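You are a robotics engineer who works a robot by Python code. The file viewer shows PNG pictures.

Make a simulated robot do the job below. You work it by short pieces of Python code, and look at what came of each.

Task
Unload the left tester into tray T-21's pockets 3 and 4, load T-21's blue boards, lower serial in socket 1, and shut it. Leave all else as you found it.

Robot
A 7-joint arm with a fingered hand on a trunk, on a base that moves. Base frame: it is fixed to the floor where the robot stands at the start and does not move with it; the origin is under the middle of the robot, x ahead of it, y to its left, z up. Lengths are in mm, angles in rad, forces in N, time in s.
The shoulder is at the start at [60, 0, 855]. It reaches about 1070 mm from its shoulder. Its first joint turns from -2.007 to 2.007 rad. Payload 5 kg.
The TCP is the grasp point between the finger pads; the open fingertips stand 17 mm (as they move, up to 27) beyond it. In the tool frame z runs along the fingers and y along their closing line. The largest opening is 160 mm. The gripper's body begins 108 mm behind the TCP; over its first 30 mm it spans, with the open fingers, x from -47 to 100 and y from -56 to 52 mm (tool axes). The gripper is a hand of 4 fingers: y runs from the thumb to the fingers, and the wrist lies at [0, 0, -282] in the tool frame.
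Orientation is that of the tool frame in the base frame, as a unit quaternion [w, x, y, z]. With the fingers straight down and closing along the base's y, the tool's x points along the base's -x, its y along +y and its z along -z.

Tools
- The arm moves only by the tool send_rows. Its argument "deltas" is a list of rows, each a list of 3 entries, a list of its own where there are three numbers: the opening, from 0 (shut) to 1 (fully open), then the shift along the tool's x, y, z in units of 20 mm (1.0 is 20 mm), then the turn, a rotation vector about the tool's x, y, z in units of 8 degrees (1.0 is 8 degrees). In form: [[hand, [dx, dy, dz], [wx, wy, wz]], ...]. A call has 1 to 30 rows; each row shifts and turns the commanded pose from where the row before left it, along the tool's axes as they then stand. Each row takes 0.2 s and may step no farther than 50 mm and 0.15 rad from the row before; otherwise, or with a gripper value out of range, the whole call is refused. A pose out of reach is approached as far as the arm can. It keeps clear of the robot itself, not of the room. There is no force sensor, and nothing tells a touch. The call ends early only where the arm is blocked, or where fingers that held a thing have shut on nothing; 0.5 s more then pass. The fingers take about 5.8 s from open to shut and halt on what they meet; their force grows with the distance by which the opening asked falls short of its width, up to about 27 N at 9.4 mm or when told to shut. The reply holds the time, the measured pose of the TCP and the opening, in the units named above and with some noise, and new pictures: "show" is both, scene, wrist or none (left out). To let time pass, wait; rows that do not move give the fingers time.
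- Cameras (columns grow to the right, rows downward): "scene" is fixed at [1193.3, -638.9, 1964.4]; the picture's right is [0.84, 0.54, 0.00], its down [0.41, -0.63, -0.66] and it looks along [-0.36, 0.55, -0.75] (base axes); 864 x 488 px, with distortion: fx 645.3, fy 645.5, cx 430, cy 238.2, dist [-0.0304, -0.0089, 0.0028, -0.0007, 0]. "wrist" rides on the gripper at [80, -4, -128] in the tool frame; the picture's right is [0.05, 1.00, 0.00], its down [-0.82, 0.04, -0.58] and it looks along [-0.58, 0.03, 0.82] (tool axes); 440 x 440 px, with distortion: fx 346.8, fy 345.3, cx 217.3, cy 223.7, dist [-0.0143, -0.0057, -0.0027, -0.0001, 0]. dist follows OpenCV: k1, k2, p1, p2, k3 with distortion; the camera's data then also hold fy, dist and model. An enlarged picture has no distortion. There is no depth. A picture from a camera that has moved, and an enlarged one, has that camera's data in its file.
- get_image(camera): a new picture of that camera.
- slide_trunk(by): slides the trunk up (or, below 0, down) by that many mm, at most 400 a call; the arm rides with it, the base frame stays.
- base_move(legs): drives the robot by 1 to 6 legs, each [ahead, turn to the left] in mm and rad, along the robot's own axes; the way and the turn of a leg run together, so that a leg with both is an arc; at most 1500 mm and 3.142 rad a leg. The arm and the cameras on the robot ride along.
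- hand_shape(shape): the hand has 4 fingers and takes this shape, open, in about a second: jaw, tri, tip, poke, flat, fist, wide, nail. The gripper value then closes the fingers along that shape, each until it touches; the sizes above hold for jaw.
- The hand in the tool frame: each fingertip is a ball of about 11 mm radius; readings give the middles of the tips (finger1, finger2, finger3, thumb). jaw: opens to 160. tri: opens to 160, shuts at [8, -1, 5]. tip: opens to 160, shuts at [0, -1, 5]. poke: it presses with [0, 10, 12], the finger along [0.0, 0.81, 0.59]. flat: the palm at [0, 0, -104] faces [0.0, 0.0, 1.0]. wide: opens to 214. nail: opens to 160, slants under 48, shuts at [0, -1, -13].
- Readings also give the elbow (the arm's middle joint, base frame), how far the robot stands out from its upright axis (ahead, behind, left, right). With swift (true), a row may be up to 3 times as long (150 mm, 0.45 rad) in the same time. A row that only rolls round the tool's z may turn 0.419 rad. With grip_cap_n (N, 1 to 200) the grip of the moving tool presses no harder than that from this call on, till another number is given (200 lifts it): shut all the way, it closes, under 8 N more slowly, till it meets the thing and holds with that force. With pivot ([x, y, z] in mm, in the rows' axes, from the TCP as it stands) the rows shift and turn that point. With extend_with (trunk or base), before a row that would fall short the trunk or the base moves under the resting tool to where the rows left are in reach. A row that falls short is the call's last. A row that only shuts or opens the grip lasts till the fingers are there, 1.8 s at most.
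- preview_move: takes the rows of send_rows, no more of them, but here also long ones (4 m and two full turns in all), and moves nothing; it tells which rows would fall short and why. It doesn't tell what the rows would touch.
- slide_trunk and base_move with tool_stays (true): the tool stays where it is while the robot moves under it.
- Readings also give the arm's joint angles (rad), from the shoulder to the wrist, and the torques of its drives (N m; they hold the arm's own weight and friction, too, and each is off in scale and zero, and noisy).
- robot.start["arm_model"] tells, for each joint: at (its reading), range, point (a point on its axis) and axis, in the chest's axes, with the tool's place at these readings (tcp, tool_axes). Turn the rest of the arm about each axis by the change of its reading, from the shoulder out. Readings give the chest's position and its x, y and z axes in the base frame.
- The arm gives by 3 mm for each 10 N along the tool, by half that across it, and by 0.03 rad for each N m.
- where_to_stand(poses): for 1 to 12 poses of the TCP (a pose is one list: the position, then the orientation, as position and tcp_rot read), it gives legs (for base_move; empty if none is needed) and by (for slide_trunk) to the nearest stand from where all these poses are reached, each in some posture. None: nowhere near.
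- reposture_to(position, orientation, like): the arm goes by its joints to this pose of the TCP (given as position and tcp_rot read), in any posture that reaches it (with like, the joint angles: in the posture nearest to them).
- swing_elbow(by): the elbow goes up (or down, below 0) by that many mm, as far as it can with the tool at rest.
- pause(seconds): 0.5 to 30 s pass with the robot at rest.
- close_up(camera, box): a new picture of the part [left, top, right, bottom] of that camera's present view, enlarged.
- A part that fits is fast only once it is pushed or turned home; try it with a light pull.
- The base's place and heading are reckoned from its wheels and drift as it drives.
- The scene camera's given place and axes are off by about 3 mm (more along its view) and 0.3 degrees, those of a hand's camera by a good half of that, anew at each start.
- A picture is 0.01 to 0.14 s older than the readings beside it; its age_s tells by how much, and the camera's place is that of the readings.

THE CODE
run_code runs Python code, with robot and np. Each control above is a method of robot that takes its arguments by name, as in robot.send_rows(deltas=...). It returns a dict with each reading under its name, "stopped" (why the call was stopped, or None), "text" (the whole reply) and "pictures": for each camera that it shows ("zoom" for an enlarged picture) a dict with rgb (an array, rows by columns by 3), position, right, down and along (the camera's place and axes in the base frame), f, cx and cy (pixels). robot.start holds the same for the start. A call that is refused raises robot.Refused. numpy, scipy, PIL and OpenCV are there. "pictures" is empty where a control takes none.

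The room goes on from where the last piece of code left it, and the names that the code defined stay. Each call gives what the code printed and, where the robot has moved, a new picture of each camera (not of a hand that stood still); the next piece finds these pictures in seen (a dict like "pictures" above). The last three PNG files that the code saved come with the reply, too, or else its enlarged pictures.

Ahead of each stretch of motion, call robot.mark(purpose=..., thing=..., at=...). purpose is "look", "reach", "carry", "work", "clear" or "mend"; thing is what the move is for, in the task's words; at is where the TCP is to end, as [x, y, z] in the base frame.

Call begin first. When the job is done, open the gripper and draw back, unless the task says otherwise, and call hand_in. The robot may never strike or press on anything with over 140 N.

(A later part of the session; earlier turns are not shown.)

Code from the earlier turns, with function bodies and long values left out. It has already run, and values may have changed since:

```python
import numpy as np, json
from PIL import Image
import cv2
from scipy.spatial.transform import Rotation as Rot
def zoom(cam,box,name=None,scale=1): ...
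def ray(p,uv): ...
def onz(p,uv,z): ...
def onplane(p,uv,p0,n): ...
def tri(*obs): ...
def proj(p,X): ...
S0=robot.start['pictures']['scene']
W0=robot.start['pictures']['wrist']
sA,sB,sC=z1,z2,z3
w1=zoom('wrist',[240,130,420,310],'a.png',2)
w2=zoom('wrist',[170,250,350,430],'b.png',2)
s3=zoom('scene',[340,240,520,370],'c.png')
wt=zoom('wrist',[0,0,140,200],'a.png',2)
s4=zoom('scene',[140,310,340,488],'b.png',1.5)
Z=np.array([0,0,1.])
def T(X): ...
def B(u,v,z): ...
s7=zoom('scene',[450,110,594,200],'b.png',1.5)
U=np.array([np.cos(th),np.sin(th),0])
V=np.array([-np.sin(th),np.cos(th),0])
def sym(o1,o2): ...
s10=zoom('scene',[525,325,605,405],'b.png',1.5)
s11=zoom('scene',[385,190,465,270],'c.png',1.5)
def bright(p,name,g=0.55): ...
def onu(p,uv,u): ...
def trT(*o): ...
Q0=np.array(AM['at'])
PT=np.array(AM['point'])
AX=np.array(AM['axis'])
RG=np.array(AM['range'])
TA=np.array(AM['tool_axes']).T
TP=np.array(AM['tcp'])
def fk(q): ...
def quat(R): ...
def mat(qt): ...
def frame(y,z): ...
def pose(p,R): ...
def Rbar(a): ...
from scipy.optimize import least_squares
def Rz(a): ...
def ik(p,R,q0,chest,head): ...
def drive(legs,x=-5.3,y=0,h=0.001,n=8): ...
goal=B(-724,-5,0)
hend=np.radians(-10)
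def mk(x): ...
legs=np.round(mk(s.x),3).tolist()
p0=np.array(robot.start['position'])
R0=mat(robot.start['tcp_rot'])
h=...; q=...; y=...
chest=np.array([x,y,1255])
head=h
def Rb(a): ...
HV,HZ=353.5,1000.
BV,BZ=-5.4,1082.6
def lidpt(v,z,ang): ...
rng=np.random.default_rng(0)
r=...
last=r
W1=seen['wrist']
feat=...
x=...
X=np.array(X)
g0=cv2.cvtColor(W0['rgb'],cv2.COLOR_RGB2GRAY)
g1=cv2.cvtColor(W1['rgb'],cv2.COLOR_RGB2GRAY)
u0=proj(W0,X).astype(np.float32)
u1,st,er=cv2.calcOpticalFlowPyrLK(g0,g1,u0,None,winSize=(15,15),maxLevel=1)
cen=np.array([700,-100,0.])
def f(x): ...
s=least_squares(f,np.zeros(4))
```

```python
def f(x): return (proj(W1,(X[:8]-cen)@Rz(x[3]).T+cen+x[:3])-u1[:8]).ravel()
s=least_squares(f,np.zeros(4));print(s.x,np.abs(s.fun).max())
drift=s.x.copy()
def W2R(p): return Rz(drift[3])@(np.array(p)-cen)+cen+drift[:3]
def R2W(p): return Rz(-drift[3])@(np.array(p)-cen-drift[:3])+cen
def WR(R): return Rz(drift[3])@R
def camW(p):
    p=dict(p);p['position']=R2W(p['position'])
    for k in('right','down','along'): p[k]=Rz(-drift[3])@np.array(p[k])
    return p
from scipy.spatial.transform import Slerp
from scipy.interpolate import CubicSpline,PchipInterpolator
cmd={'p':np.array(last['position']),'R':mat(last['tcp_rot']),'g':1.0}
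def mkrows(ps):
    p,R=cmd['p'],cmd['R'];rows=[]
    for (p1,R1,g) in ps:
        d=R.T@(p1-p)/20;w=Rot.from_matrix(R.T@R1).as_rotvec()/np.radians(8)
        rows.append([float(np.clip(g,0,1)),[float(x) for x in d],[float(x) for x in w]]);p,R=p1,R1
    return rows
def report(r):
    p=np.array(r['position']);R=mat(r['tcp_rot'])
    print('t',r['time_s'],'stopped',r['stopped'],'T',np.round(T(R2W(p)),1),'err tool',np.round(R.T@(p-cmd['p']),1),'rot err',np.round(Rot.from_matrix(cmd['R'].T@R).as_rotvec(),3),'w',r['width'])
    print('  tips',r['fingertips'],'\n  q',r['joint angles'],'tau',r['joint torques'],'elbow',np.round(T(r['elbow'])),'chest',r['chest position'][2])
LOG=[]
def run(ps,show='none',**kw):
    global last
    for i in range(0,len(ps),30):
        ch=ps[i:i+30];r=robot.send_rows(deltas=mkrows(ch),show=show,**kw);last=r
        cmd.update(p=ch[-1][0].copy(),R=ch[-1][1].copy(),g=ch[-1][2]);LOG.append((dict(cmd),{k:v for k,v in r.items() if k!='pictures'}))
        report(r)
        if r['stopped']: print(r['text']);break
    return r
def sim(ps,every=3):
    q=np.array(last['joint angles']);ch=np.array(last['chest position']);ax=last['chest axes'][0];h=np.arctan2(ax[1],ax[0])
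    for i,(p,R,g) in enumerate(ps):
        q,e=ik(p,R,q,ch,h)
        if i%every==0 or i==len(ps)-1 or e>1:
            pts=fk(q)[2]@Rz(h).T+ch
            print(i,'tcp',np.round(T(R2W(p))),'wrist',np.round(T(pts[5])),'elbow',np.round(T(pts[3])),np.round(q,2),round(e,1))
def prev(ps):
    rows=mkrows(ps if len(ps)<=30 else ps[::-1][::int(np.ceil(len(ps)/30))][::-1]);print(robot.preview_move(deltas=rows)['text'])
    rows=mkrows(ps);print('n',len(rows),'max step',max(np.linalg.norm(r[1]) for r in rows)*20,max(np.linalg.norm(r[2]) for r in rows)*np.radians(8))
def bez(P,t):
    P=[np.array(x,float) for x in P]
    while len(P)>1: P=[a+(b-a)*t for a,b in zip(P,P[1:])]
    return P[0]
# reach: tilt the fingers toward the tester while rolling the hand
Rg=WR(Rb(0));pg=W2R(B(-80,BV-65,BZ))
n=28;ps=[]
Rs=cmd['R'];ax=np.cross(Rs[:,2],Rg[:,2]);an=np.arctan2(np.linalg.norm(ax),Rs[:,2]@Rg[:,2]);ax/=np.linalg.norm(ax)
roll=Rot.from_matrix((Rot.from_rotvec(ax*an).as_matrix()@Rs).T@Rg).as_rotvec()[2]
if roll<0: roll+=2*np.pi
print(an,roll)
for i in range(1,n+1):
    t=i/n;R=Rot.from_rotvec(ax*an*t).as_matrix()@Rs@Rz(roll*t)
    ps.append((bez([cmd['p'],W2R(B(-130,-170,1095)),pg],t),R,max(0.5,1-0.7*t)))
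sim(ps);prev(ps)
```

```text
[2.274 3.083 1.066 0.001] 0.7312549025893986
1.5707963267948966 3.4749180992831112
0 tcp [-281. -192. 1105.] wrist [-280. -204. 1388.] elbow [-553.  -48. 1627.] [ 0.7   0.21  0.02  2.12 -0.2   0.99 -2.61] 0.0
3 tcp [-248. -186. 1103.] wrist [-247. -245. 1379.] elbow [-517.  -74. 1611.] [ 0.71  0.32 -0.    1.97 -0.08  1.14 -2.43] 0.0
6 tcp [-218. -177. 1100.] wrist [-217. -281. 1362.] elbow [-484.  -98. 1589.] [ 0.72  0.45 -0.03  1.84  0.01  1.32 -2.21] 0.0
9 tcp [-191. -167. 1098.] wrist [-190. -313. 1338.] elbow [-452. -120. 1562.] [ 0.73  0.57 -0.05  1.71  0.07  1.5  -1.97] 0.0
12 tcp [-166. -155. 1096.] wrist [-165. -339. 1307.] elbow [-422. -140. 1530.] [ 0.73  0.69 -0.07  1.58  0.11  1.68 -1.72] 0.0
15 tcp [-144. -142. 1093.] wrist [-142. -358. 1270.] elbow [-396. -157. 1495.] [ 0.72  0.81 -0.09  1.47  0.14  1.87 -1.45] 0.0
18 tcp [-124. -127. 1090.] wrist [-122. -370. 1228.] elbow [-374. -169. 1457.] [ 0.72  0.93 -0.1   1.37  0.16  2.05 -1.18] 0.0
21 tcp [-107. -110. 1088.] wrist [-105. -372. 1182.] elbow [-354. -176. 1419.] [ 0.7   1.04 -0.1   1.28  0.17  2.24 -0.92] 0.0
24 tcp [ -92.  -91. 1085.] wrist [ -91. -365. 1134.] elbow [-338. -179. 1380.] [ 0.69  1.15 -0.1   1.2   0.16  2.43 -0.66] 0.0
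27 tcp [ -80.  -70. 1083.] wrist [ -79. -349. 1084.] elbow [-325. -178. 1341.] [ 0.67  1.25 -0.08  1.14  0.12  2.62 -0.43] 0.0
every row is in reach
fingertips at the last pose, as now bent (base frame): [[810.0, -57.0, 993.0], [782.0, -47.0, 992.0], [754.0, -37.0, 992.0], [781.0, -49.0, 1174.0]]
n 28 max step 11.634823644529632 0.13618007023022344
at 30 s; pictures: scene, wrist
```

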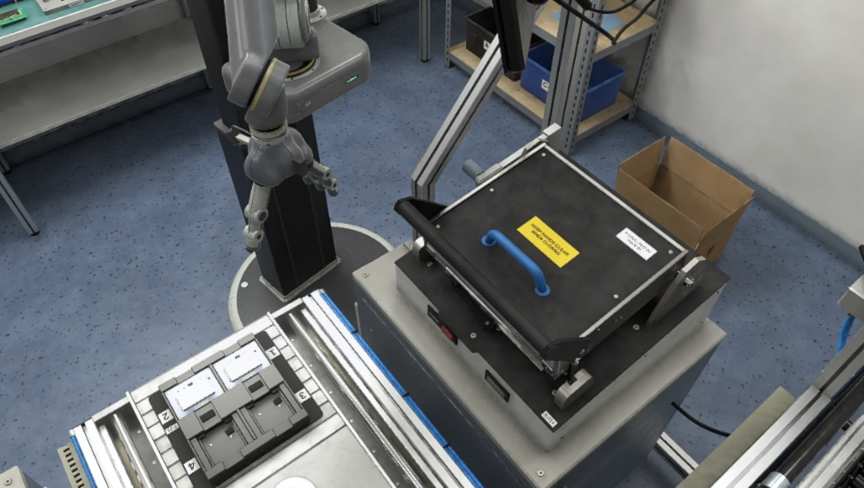

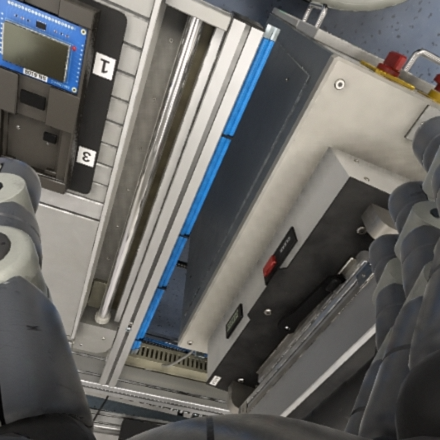

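```python
robot.mark(purpose='reach',thing='left tester lid bar',at=[float(x) for x in W2R(B(-80,BV+10,BZ))])
r=run(ps)
```

```text
t 36.1 stopped None T [ -79.   -69.1 1081.9] err tool [1.  0.7 1.3] rot err [-0.005  0.001  0.002] w 80.0
  tips [[29.8, 50.8, 6.1], [-0.5, 50.9, 6.0], [-30.2, 51.4, 6.1], [-0.1, -51.8, 3.7]] 
  q [0.703, 1.246, -0.017, 1.136, 0.136, 2.545, -0.344] tau [-0.3, -27.36, 1.09, -9.35, 1.46, 1.37, 0.04] elbow [-331. -186. 1337.] chest 1256.1
at 36 s; pictures: scene, wrist
```

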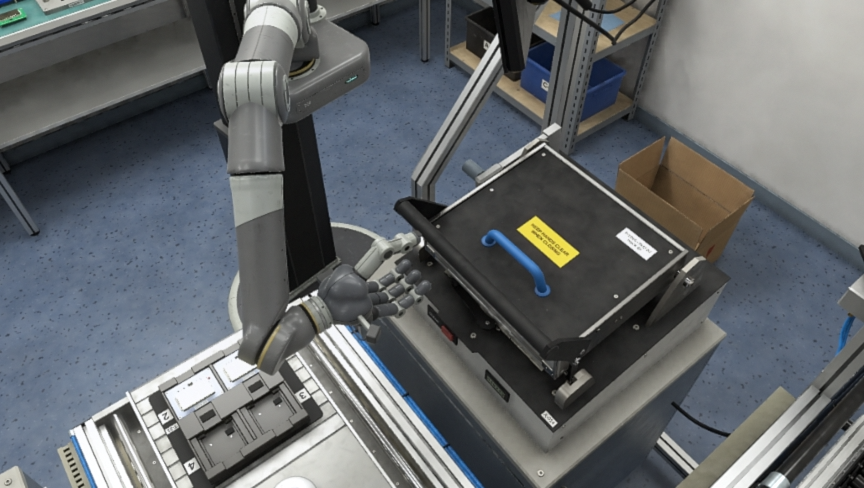

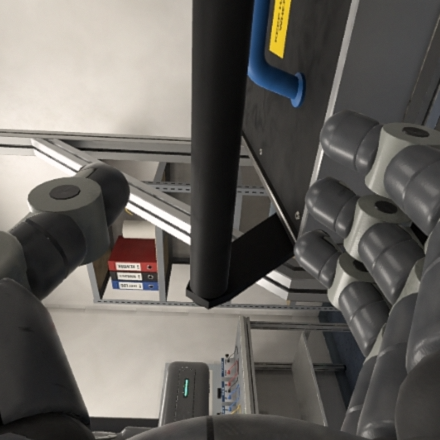

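```python
W2=camW(seen['wrist'])
w4=camW(zoom('wrist',[140,0,380,320],'a.png',2.5))
s15=zoom('scene',[300,200,460,350],'b.png',1.5)
print(proj(W2,[B(0,BV,BZ),B(-80,BV,BZ),B(-190,BV,BZ),B(-170,199.5,1025.7),B(-75,110,1014)]))
g=cv2.cvtColor(W2['rgb'],cv2.COLOR_RGB2GRAY).astype(float)
for row in (20,100,175,200): print(row,g[row,187:197],g[row,232:256])
```

```text
[[217.084 -16.25 ]
 [210.485 147.891]
 [205.147 281.504]
 [256.099 152.183]
 [292.154  92.373]]
20 [194. 194. 195. 196. 182. 113.  62.  53.  52.  52.] [16. 15. 15. 14. 14. 12. 14. 13. 12. 12. 11. 11. 11. 10. 10. 11. 11. 12. 13. 20. 48. 82. 77. 68.]
100 [187. 188. 189. 183. 133.  72.  60.  58.  56.  53.] [12. 11. 10. 10.  9. 10. 10. 10.  9. 12. 13. 14. 26. 51. 65. 62. 63. 62. 62. 64. 63. 65. 64. 64.]
175 [84. 86. 85. 87. 82. 80. 76. 70. 65. 62.] [11. 12. 14. 17. 19. 39. 78. 83. 83. 79. 78. 76. 77. 77. 76. 78. 77. 76. 75. 78. 77. 78. 79. 77.]
200 [82. 83. 84. 84. 77. 74. 75. 72. 69. 67.] [  9.   9.  16.  58. 108. 113. 111. 110. 109. 102.  78.  69.  71.  71.  72.  71.  71.  70.  70.  72.  72.  72.  72.  72.]
at 36 s; pictures: a.png, b.png
```

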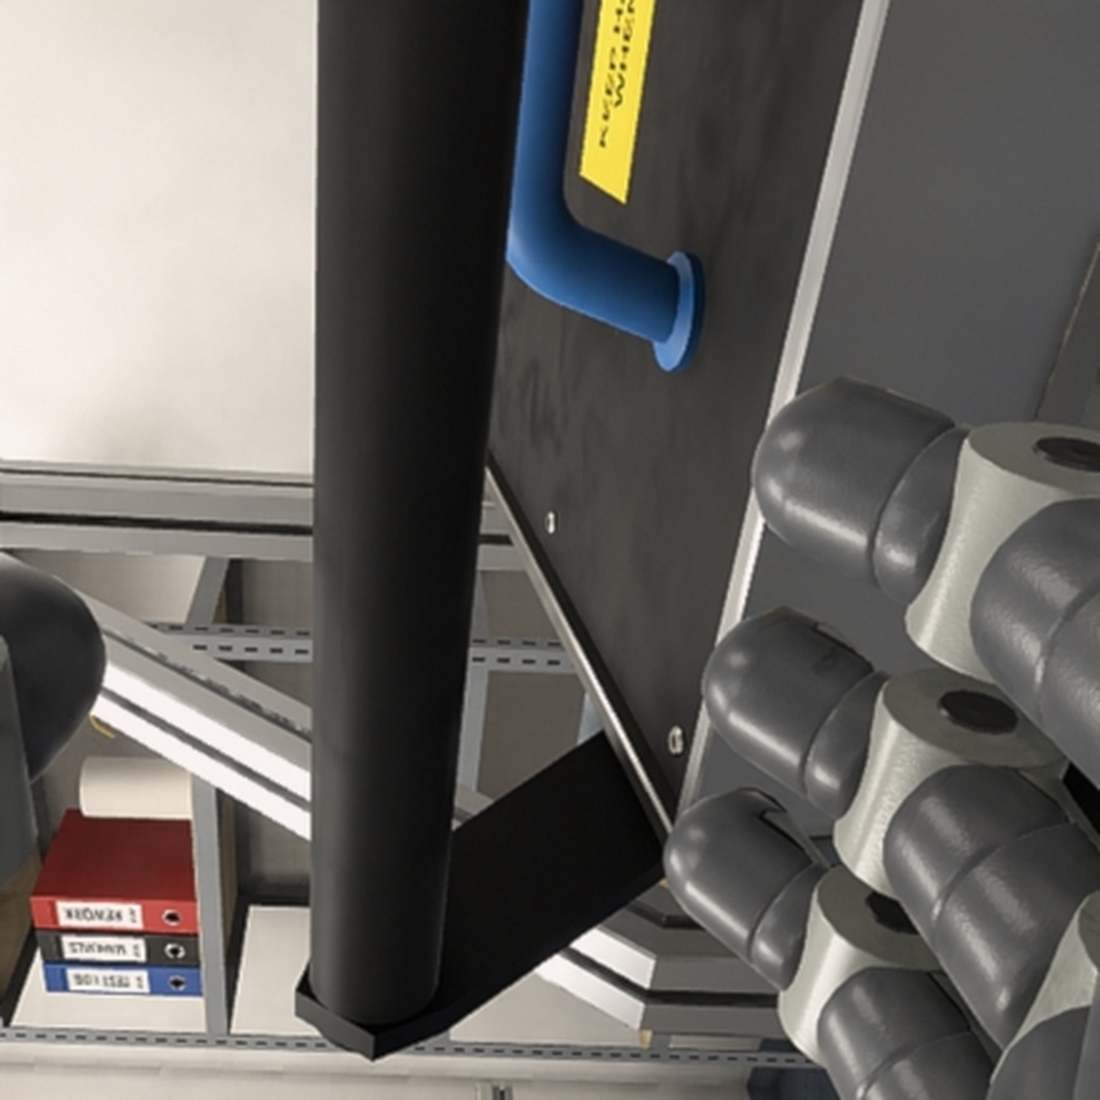

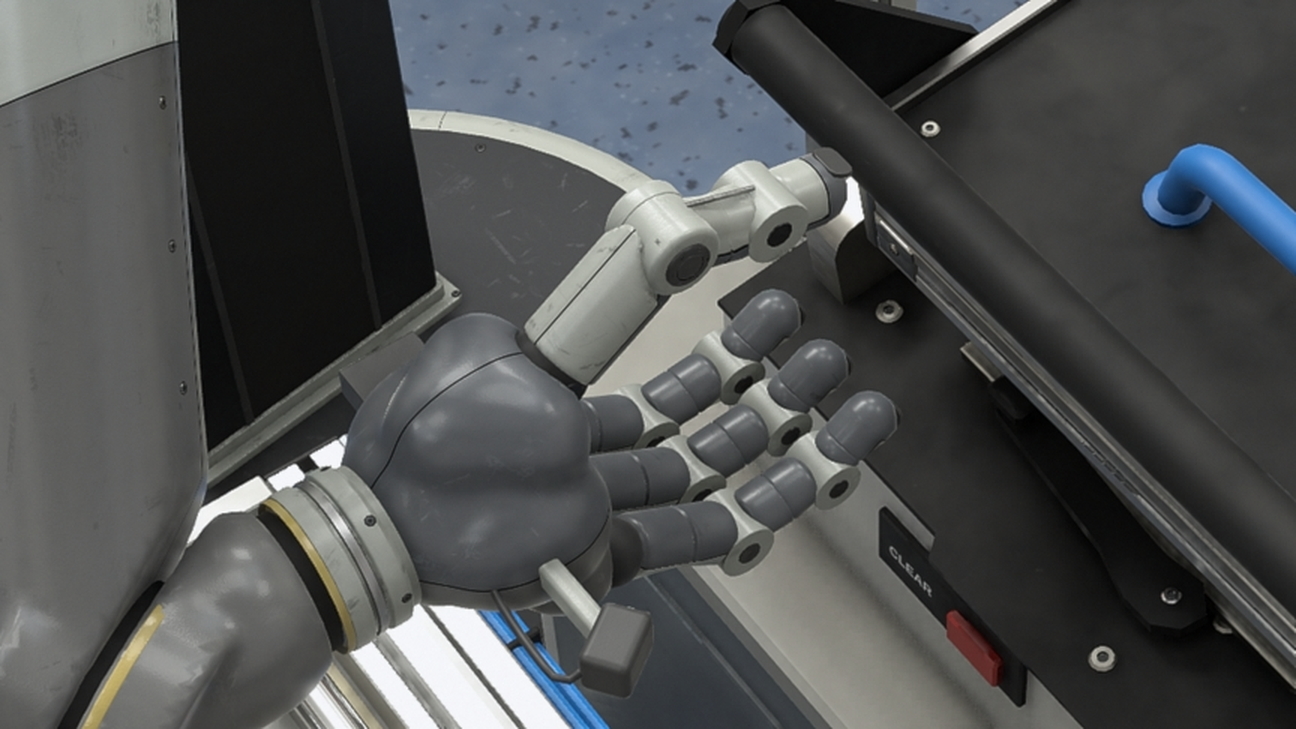

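```python
edges=[(W2,(191.9,20)),(W2,(252.1,20)),(W2,(191.2,100)),(W2,(244.5,100)),(W2,(237.2,175)),(w4,(312,780)),(w4,(445,940)),(s11,(590,195)),(s11,(675,276)),(s11,(470,278)),(s11,(600,402)),(s10,(525,145))]
def f(x):
    out=[]
    for p,uv in edges:
        o,d=ray(p,uv);n=np.cross(d,U);n/=np.linalg.norm(n);out.append(abs((B(0,x[0],x[1])-o)@n)-x[2])
    return out
s=least_squares(f,[BV,BZ,15]);print(s.x,s.fun)
print(trT((w4,(551,522)),(s7,(401,646))),trT((w4,(676,741)),(s11,(766,332))))
assert abs(s.x[0]-BV)<6 and abs(s.x[1]-BZ)<6
BV,BZ=s.x[:2]
pg=W2R(B(-80,BV+4,BZ));pa=cmd['p'].copy()
ps=[(pa+(pg-pa)*t,Rg,g) for t,g in [(0.2,0.46),(0.45,0.42),(0.68,0.38),(0.86,0.34),(0.96,0.3),(1,0.26),(1,0.09)]]
r=run(ps)
```

```text
[  -3.841 1079.545   14.492] [-0.005  0.048  0.1   -0.074 -0.304  0.25   0.698  0.296  0.432  0.179 -0.565 -1.054]
(array([-172.2,  204. , 1020.1]), [1.6, 1.6]) (array([-172.4,   62.9, 1001.4]), [1.5, 1.5])
t 39.2 stopped None T [ -79.9    2.4 1080.8] err tool [ 0.1 -1.3  2.2] rot err [-0.004 -0.001 -0.002] w 24.9
  tips [[29.5, 16.8, 3.6], [0.1, 16.9, 4.0], [-29.8, 16.8, 4.6], [0.4, -21.6, 2.1]] 
  q [0.606, 1.171, -0.019, 1.312, 0.326, 2.358, -0.281] tau [3.7, -21.96, -1.53, -8.28, 0.38, -0.27, 0.12] elbow [-319. -151. 1372.] chest 1254.9
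at 39 s; pictures: scene, wrist
```

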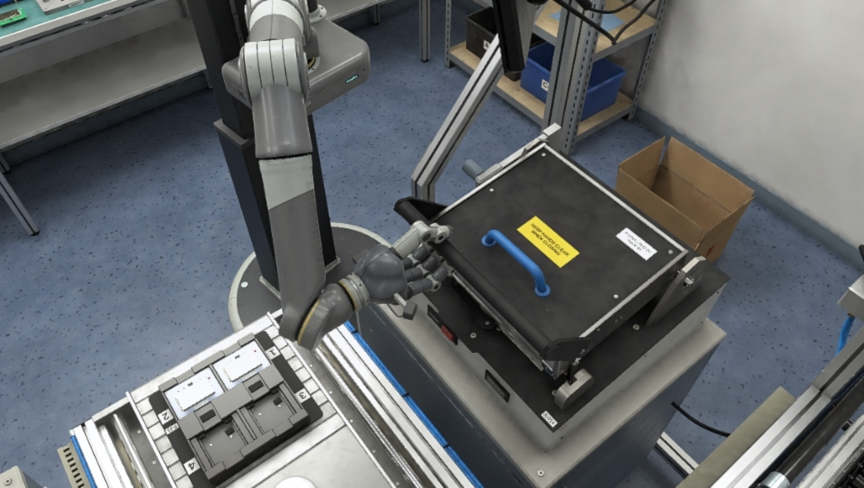

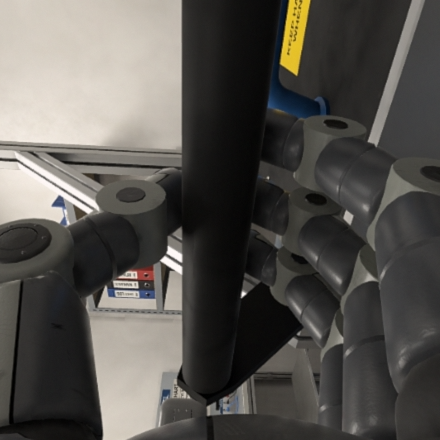

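```python
HV,HZ=356.,996.5
GV,GZ=BV+4,BZ
def lidpose(ang,a=None,g=0.09,dr=0): return (W2R(B(-80,*lidpt(GV+dr,GZ,ang))),WR(Rb(ang if a is None else a)),g)
robot.mark(purpose='work',thing='left tester lid',at=[float(x) for x in lidpose(70)[0]])
r=run([lidpose(a) for a in (0.5,1.2,2.0)])
k1=zoom('scene',[525,325,605,405],'b.png',1.5);bright(k1,'b.png')
```

```text
t 40.3 stopped None T [ -80.1    8.7 1087.1] err tool [-0.   4.6  5.6] rot err [-0.003 -0.005  0.002] w 16.8
  tips [[29.7, 16.2, 4.6], [0.2, 16.4, 5.1], [-30.1, 16.8, 4.7], [-0.1, -13.2, 1.3]] 
  q [0.585, 1.133, -0.04, 1.342, 0.342, 2.332, -0.264] tau [6.2, -28.39, -0.11, -10.41, 1.81, 2.66, 0.0] elbow [-320. -141. 1384.] chest 1255.4
at 40 s; pictures: scene, wrist, b.png
```

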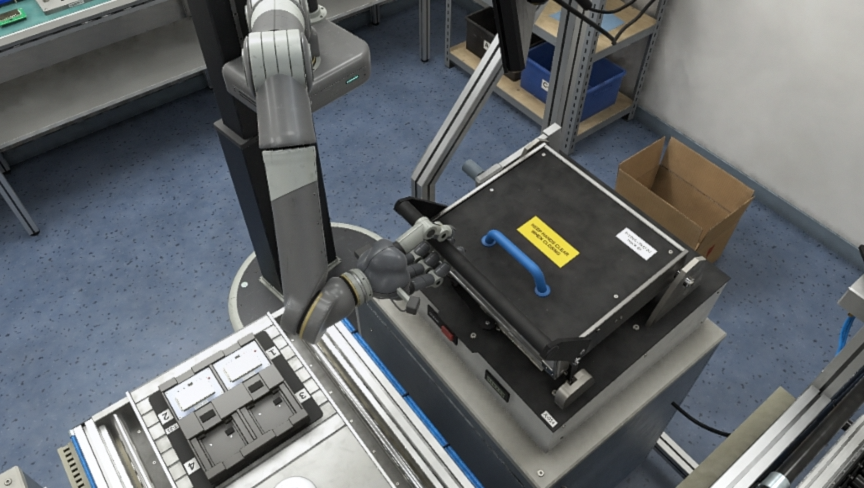

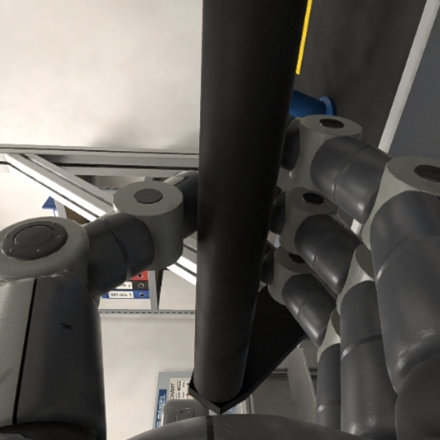

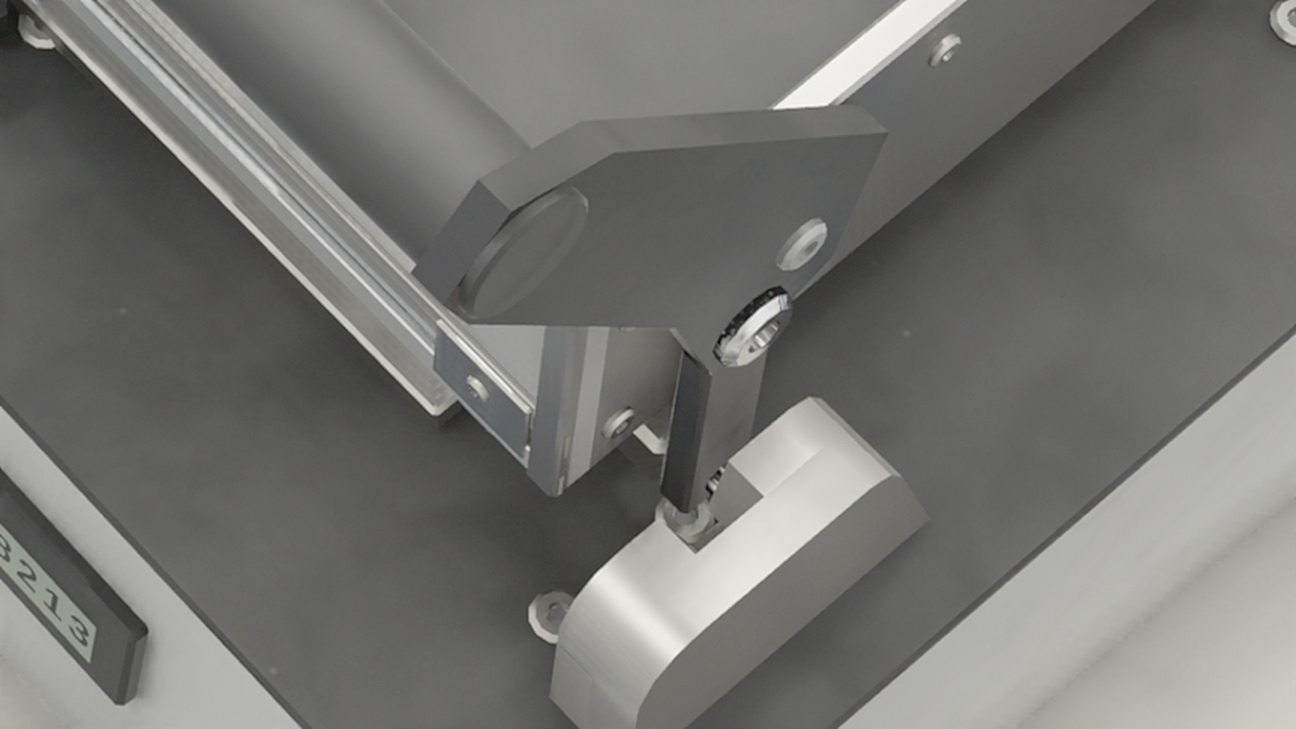

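```python
def kin(q):
    R=np.eye(3);t=np.zeros(3);pts=[];axs=[];fr=[]
    for i in range(7):
        pts.append(R@PT[i]+t);axs.append(R@AX[i])
        Ri=Rot.from_rotvec(AX[i]/np.linalg.norm(AX[i])*(q[i]-Q0[i])).as_matrix()
        t=t+R@(PT[i]-Ri@PT[i]);R=R@Ri;fr.append((R,t))
    return np.array(pts),np.array(axs),R@TP+t,R@TA
def Jp(pts,axs,x,n=7):
    J=np.zeros((7,3))
    for i in range(n): J[i]=np.cross(axs[i],x-pts[i])
    return J
def greg(q):
    pts,axs,p,R=kin(q)
    return np.stack([Jp(pts,axs,pts[3],3)[:,2],Jp(pts,axs,pts[5],5)[:,2],Jp(pts,axs,p-150*R[:,2])[:,2]],1)/1000
free=[(robot.start['joint angles'],robot.start['joint torques']),([0.23, 0.319, 0.033, 1.944, -0.288, 1.026, -2.035],[0.06, -16.56, 0.29, -10.96, 0.36, 0.06, 0.03]),([0.691, 0.166, 0.03, 2.166, -0.258, 0.942, -2.653],[0.65, -13.15, 0.3, -10.82, 0.23, -0.04, 0.17]),(LOG[0][1]['joint angles'],LOG[0][1]['joint torques'])]
A=np.vstack([greg(q) for q,_ in free]);bb=np.concatenate([t for _,t in free]);GM=np.linalg.lstsq(A,bb,rcond=None)[0];print(GM,(A@GM-bb).reshape(-1,7))
def force(r):
    q=r['joint angles'];pts,axs,p,R=kin(q);tau=np.array(r['joint torques'])-greg(q)@GM
    w=np.array([1,0.7,1,1,2,2,2]);F=np.linalg.lstsq(Jp(pts,axs,p-8*R[:,2])/1000*w[:,None],tau*w,rcond=None)[0]
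    Fb=np.array(r['chest axes']).T@F
    print('  force by hand (u,v,z)',np.round([Fb@U,Fb@V,Fb[2]],1),'tool',np.round(R.T@F,1));return Fb
for c,r in LOG: force(r)
```

```text
[13.949 22.321  9.105] [[-0.67  -1.841 -0.248  0.746 -0.368  0.019 -0.06 ]
 [-0.06  -0.946 -0.147  0.653 -0.36  -0.062 -0.03 ]
 [-0.651 -1.318 -0.236  1.014 -0.231  0.037 -0.17 ]
 [ 0.298  1.372 -0.322  0.574 -0.766 -0.392 -0.04 ]]
  force by hand (u,v,z) [ 2.6 -0.   1.1] tool [ 2.6 -1.1 -0.1]
  force by hand (u,v,z) [ 2.7 -5.4 -6.1] tool [ 2.7  6.1 -5.4]
  force by hand (u,v,z) [ 0.4 -9.2  7.5] tool [ 0.4 -7.2 -9.5]
at 40 s; pictures: none, as the robot has not moved
```

```python
r=run([lidpose(a,dr=d) for a,d in ((2.6,2),(3.2,4),(3.7,6))]);force(r)
k1=zoom('scene',[525,325,605,405],'b.png',1.5);bright(k1,'b.png')
```

```text
t 41.4 stopped None T [ -79.5   14.1 1099.7] err tool [0.5 2.1 2. ] rot err [-0.    -0.001  0.002] w 14.8
  tips [[29.4, 22.1, 8.4], [-0.4, 21.2, 7.1], [-30.2, 21.6, 8.2], [-0.5, -20.4, 4.4]] 
  q [0.562, 1.091, -0.061, 1.375, 0.367, 2.309, -0.243] tau [2.54, -28.83, 1.53, -10.11, 2.36, 2.83, 0.05] elbow [-323. -135. 1399.] chest 1254.4
  force by hand (u,v,z) [ 2.2 -3.3  7.9] tool [ 2.1 -7.7 -3.7]
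at 41 s; pictures: scene, wrist, b.png
```

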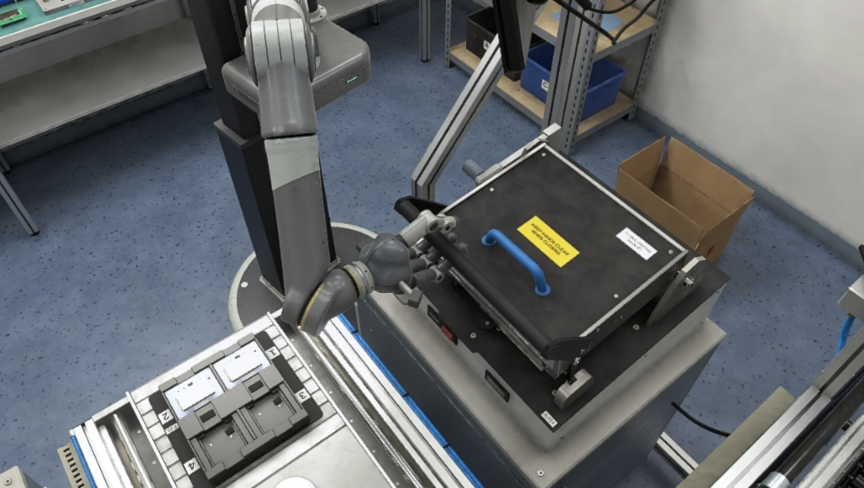

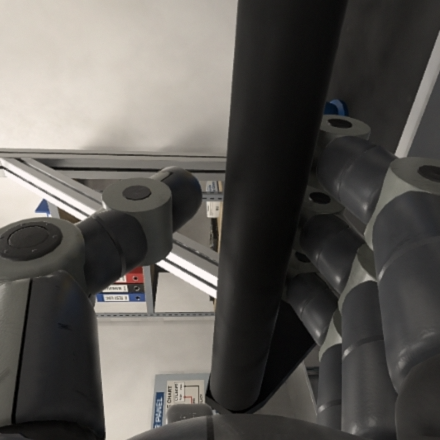

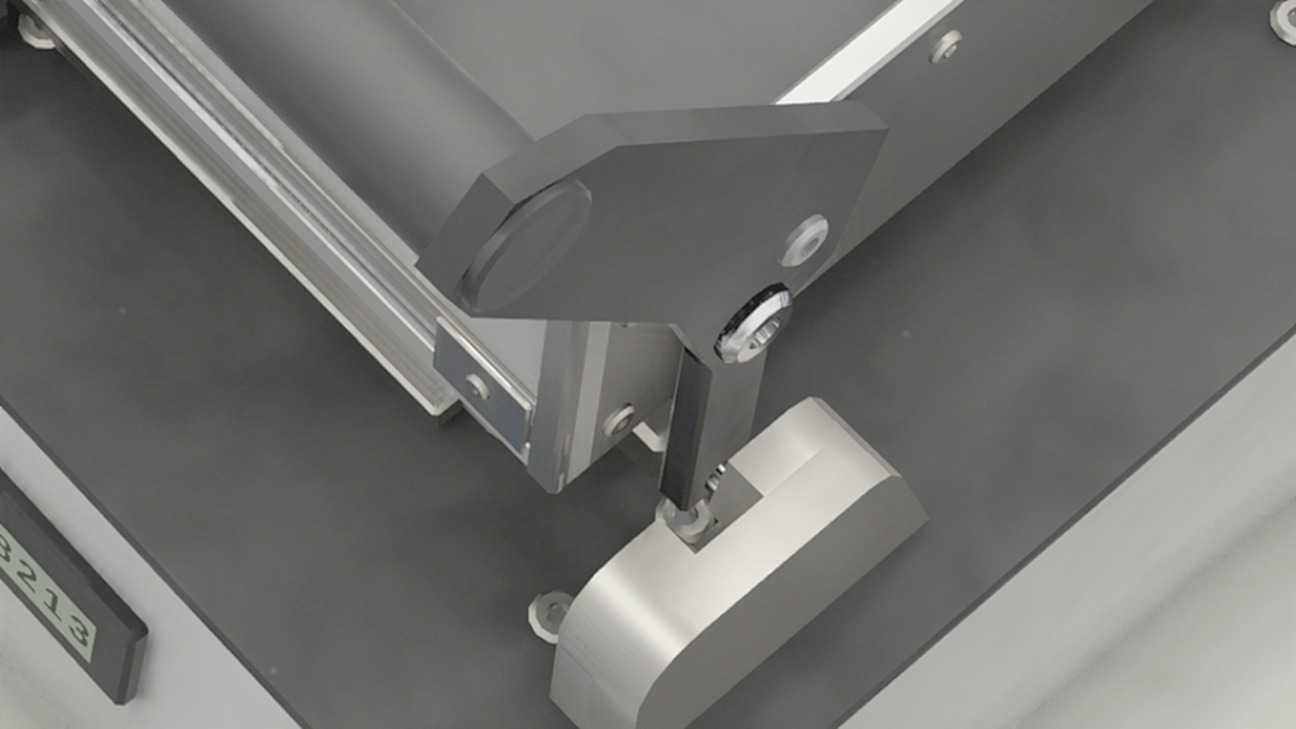

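```python
r=run([lidpose(a,dr=6) for a in (5,7,9,11)]);F=force(r)
if np.linalg.norm(F)<20 and not r['stopped']:
    r=run([lidpose(a,dr=6) for a in (13,16,19,22,25,28,31,34,37,39,40)]);F=force(r)
```

```text
t 42.7 stopped None T [ -79.7   32.  1141.9] err tool [0.3 2.1 4. ] rot err [ 0.003 -0.004  0.001] w 14.0
  tips [[30.3, 15.3, 5.8], [0.3, 15.0, 6.1], [-30.1, 16.2, 6.4], [-0.5, -20.4, 4.4]] 
  q [0.469, 0.93, -0.147, 1.464, 0.426, 2.225, -0.14] tau [2.84, -27.17, -0.97, -11.19, 2.45, 2.03, -0.05] elbow [-336.  -96. 1453.] chest 1254.4
  force by hand (u,v,z) [ 4.9 -3.9  4.8] tool [ 4.9 -4.  -4.8]
t 45.4 stopped None T [ -80.1  143.6 1281.2] err tool [-0.1  1.5  4.1] rot err [ 0.007  0.003 -0.   ] w 14.4
  tips [[29.6, 18.5, 7.2], [-0.1, 18.2, 6.3], [-30.3, 17.7, 5.1], [-0.5, -20.4, 4.4]] 
  q [-0.023, 0.485, -0.436, 1.539, 0.461, 1.848, 0.487] tau [2.39, -24.34, -3.19, -15.39, 2.57, 1.28, 0.05] elbow [-440.   33. 1584.] chest 1256.2
  force by hand (u,v,z) [ 5.  -2.   7.8] tool [ 5.  -4.7 -6.4]
at 45 s; pictures: scene, wrist
```

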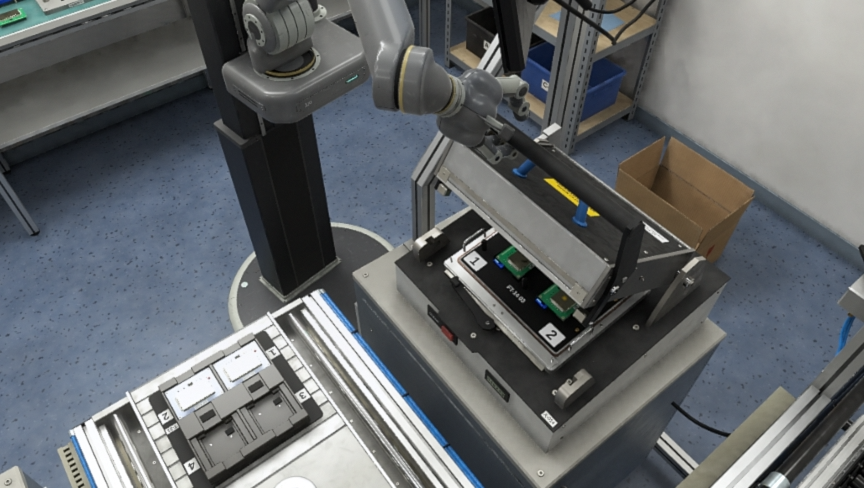

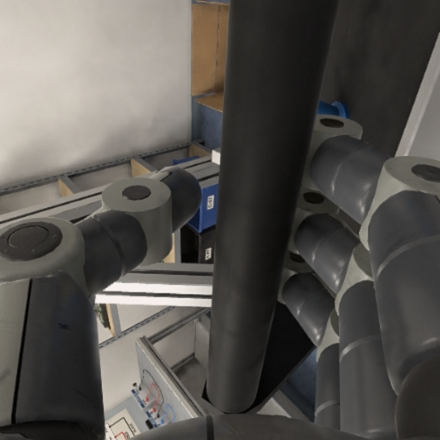

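```python
W3=camW(seen['wrist'])
m1=zoom('scene',[440,0,680,135],'a.png',1.5);bright(m1,'a.png',0.7)
o,d=ray(S0,(513,76))
ims=[]
for Wc in (W2,W3):
    im=cv2.resize(Wc['rgb'].copy(),None,fx=2,fy=2)
    for u in range(-500,101,50):
        x=onplane(S0,(513,76),B(u,0,0),U);uv=proj(Wc,x)[0]*2
        if (x-Wc['position'])@Wc['along']>0 and np.abs(uv-440).max()<440:
            cv2.circle(im,tuple(int(a) for a in uv),4,(255,0,0),-1);cv2.putText(im,str(u),tuple(int(a) for a in uv),0,0.5,(255,0,0),1)
    ims.append(im)
Image.fromarray(np.hstack(ims)).save('b.png')
```

```text
at 45 s; pictures: a.png, b.png
```

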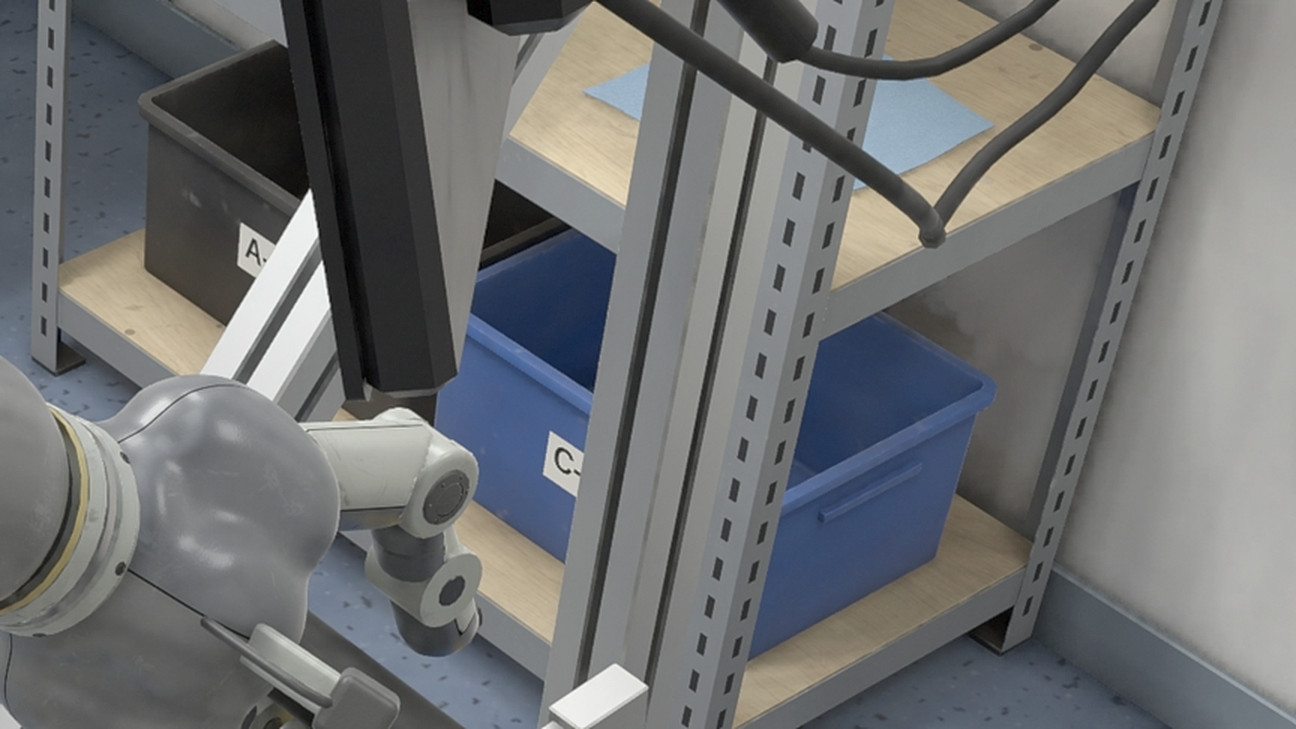

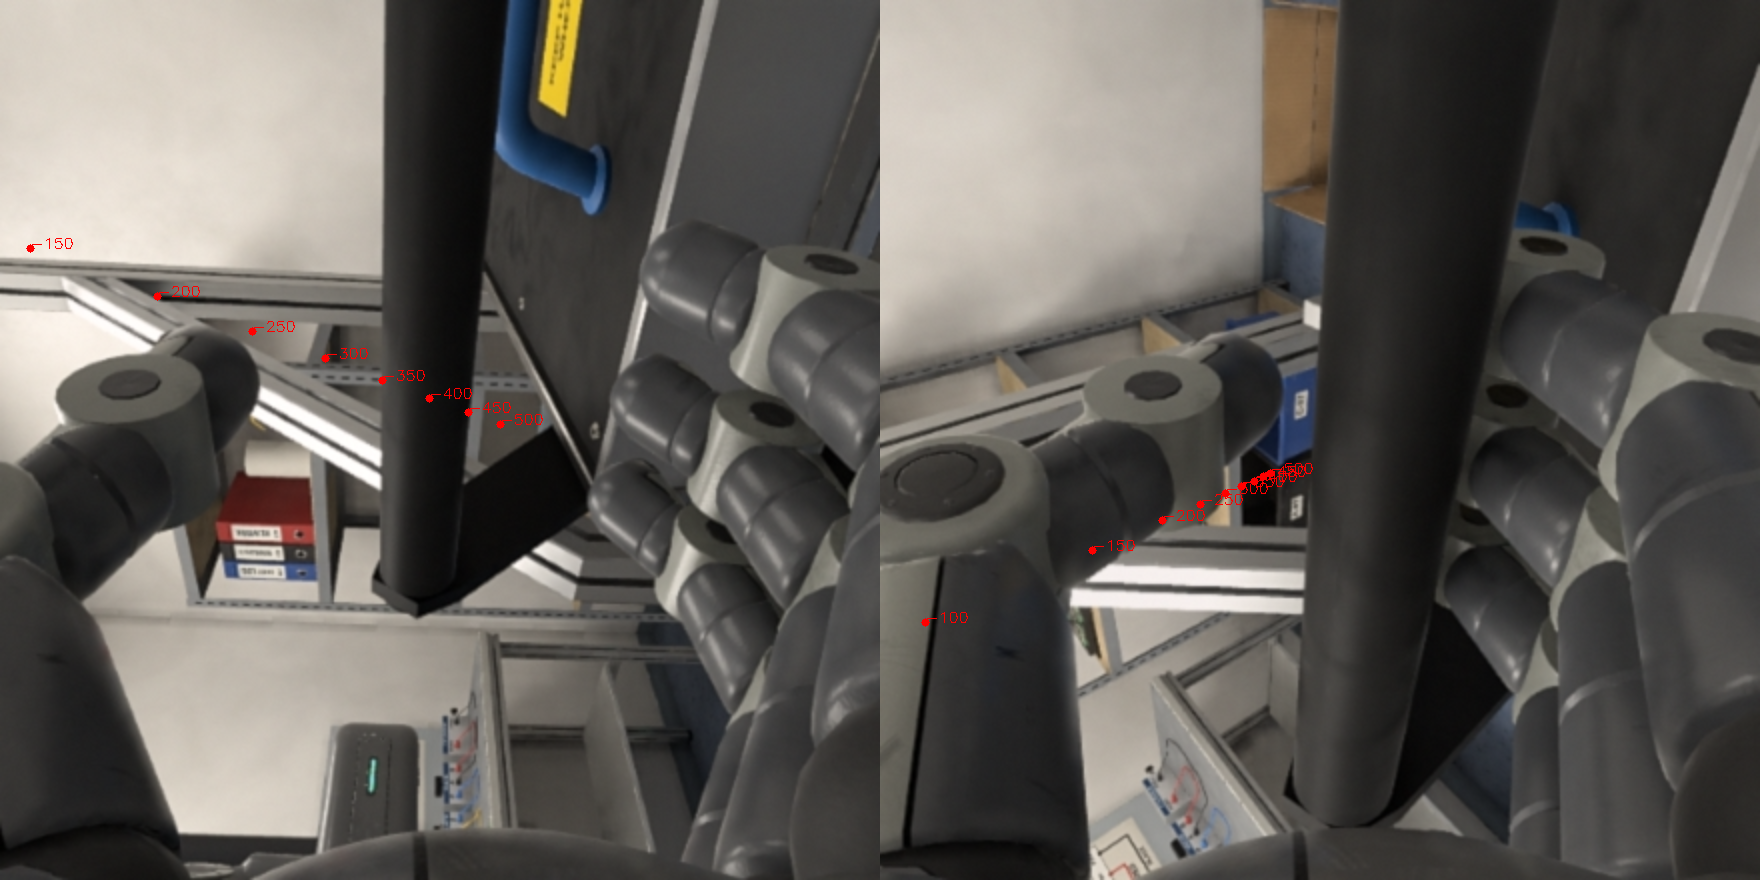

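```python
h1=zoom('wrist',[0,0,440,440],'a.png',2.5);bright(h1,'a.png',0.7)
h2=zoom('scene',[360,30,560,180],'b.png',1.5);bright(h2,'b.png',0.7)
h3=zoom('scene',[440,220,600,370],'c.png',1.5);bright(h3,'c.png',0.7)
```

```text
at 45 s; pictures: a.png, b.png, c.png
```

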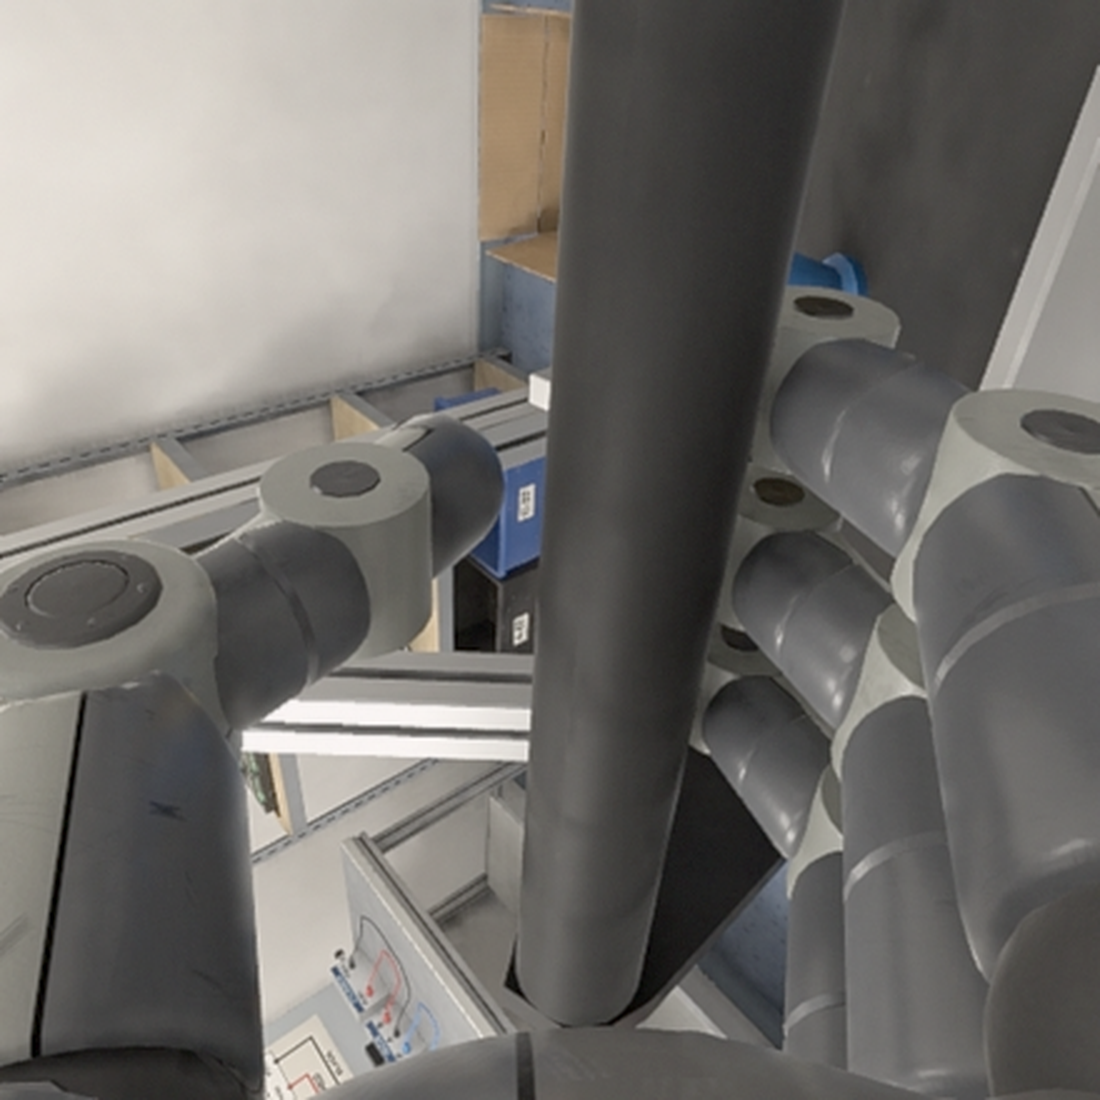

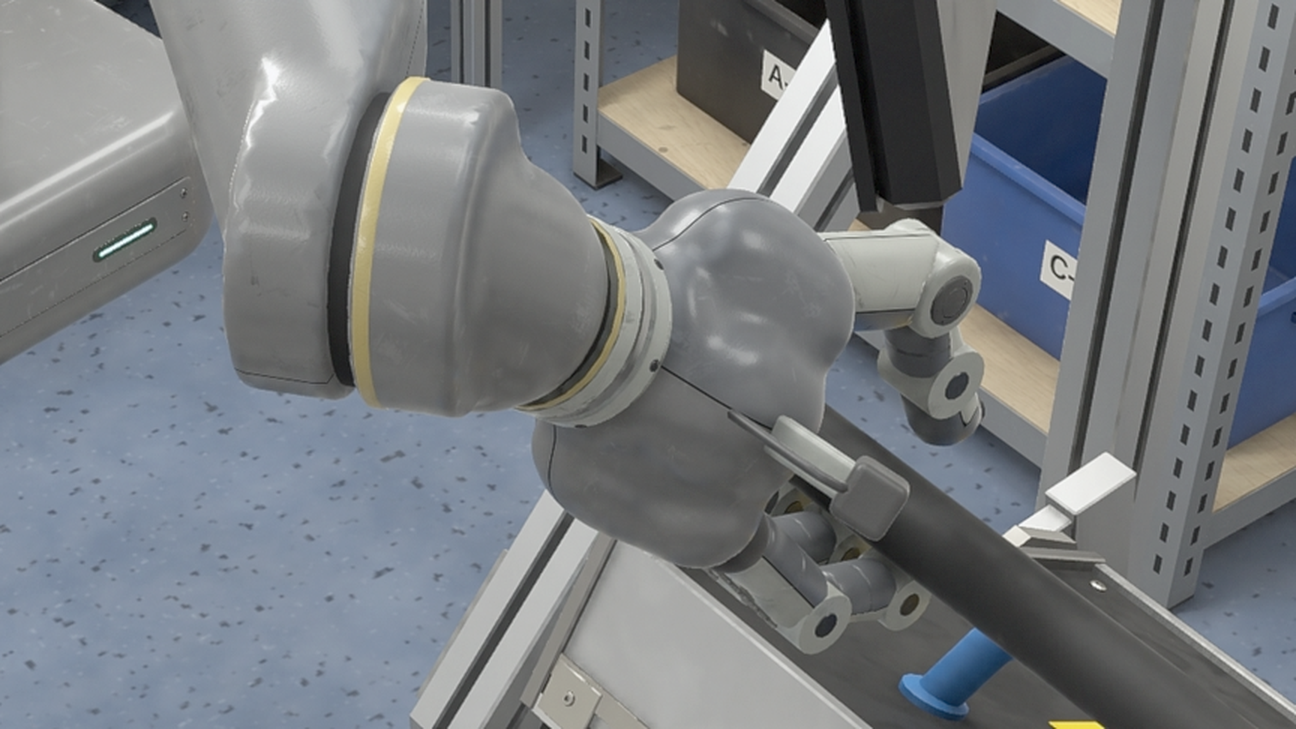

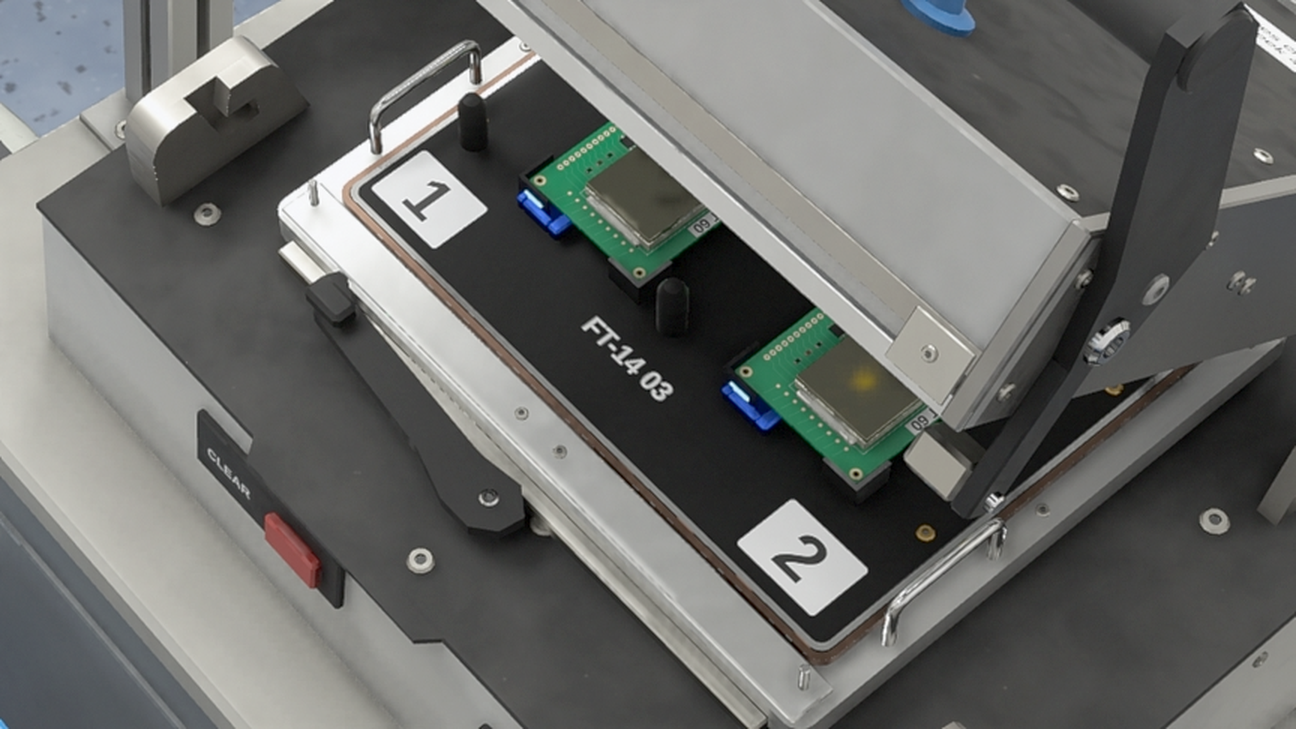

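```python
def tool(Xw,r=None):
    r=r or last; return mat(r['tcp_rot']).T@(W2R(Xw)-np.array(r['position']))
h1w=camW(h1)
for n,a,b in [('f DIP',(824,306),(909,603)),('f PIP',(1072,431),(826,624)),('t DIP',(345,479),(958,387)),('t PIP',(78,596),(953,300))]:
    x,e=tri((h1w,a),(h2,b));print(n,tool(x),e)
print('plate screw',onu(h3,(1156,290),204),'closed',onu(s10,(800,243),204),'pivot',onu(h3,(1107,340),205))
def ang_of(p,q): return np.degrees(np.arctan2(p[2]-HZ,HV-p[1])-np.arctan2(q[2]-HZ,HV-q[1])),np.hypot(p[2]-HZ,HV-p[1]),np.hypot(q[2]-HZ,HV-q[1])
print(ang_of(onu(h3,(1156,290),204),onu(s10,(800,243),204)),ang_of(onu(h3,(929,353),171),onu(s10,(478,389),171)))
pR=R2W(last['position']);RR=mat(last['tcp_rot'])
for n,uv,xx in [('f MCP',(745,547),30),('t MCP',(835,283),0),('palm',(825,375),20)]:
    print(n,tool(onplane(h2,uv,pR+RR[:,0]*xx,RR[:,0])))
def barfit(p,uvs):
    def f(x):
        out=[]
        for uv in uvs:
            o,d=ray(p,uv);n=np.cross(d,U);n/=np.linalg.norm(n);out.append(abs((B(0,x[0],x[1])-o)@n)-14.5)
        return out
    x=least_squares(f,T(R2W(last['position']))[1:]).x;return x
x=barfit(h1w,[(573,5),(843,5),(532,700),(712,620)]);print(x,tool(B(-80,*x)),ang_of([0,*x],[0,BV,BZ]))
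```

```text
f DIP [ 48.499  32.252 -25.152] [0.7, 0.7]
f PIP [ 47.503  47.63  -57.83 ] [0.7, 0.7]
t DIP [  8.572 -32.72   -7.099] [0.9, 0.9]
t PIP [ 12.632 -58.349 -44.834] [0.5, 0.5]
plate screw [ 204.     138.98  1157.166] closed [204.     83.491 997.01 ] pivot [ 205.     117.091 1149.083]
(np.float64(36.40633452336897), np.float64(270.02117903132523), np.float64(272.50914149676015)) (np.float64(37.20869571437297), np.float64(319.18448270724605), np.float64(319.3977051161524))
f MCP [ 30.05   36.904 -96.865]
t MCP [  0.02  -45.291 -89.081]
palm [ 20.03  -21.21  -95.449]
[  57.556 1375.851] [   0.435  -18.055 -126.589] (np.float64(38.811735633338515), np.float64(482.6754356947762), np.float64(369.2994782570707))
at 45 s; pictures: none, as the robot has not moved
```

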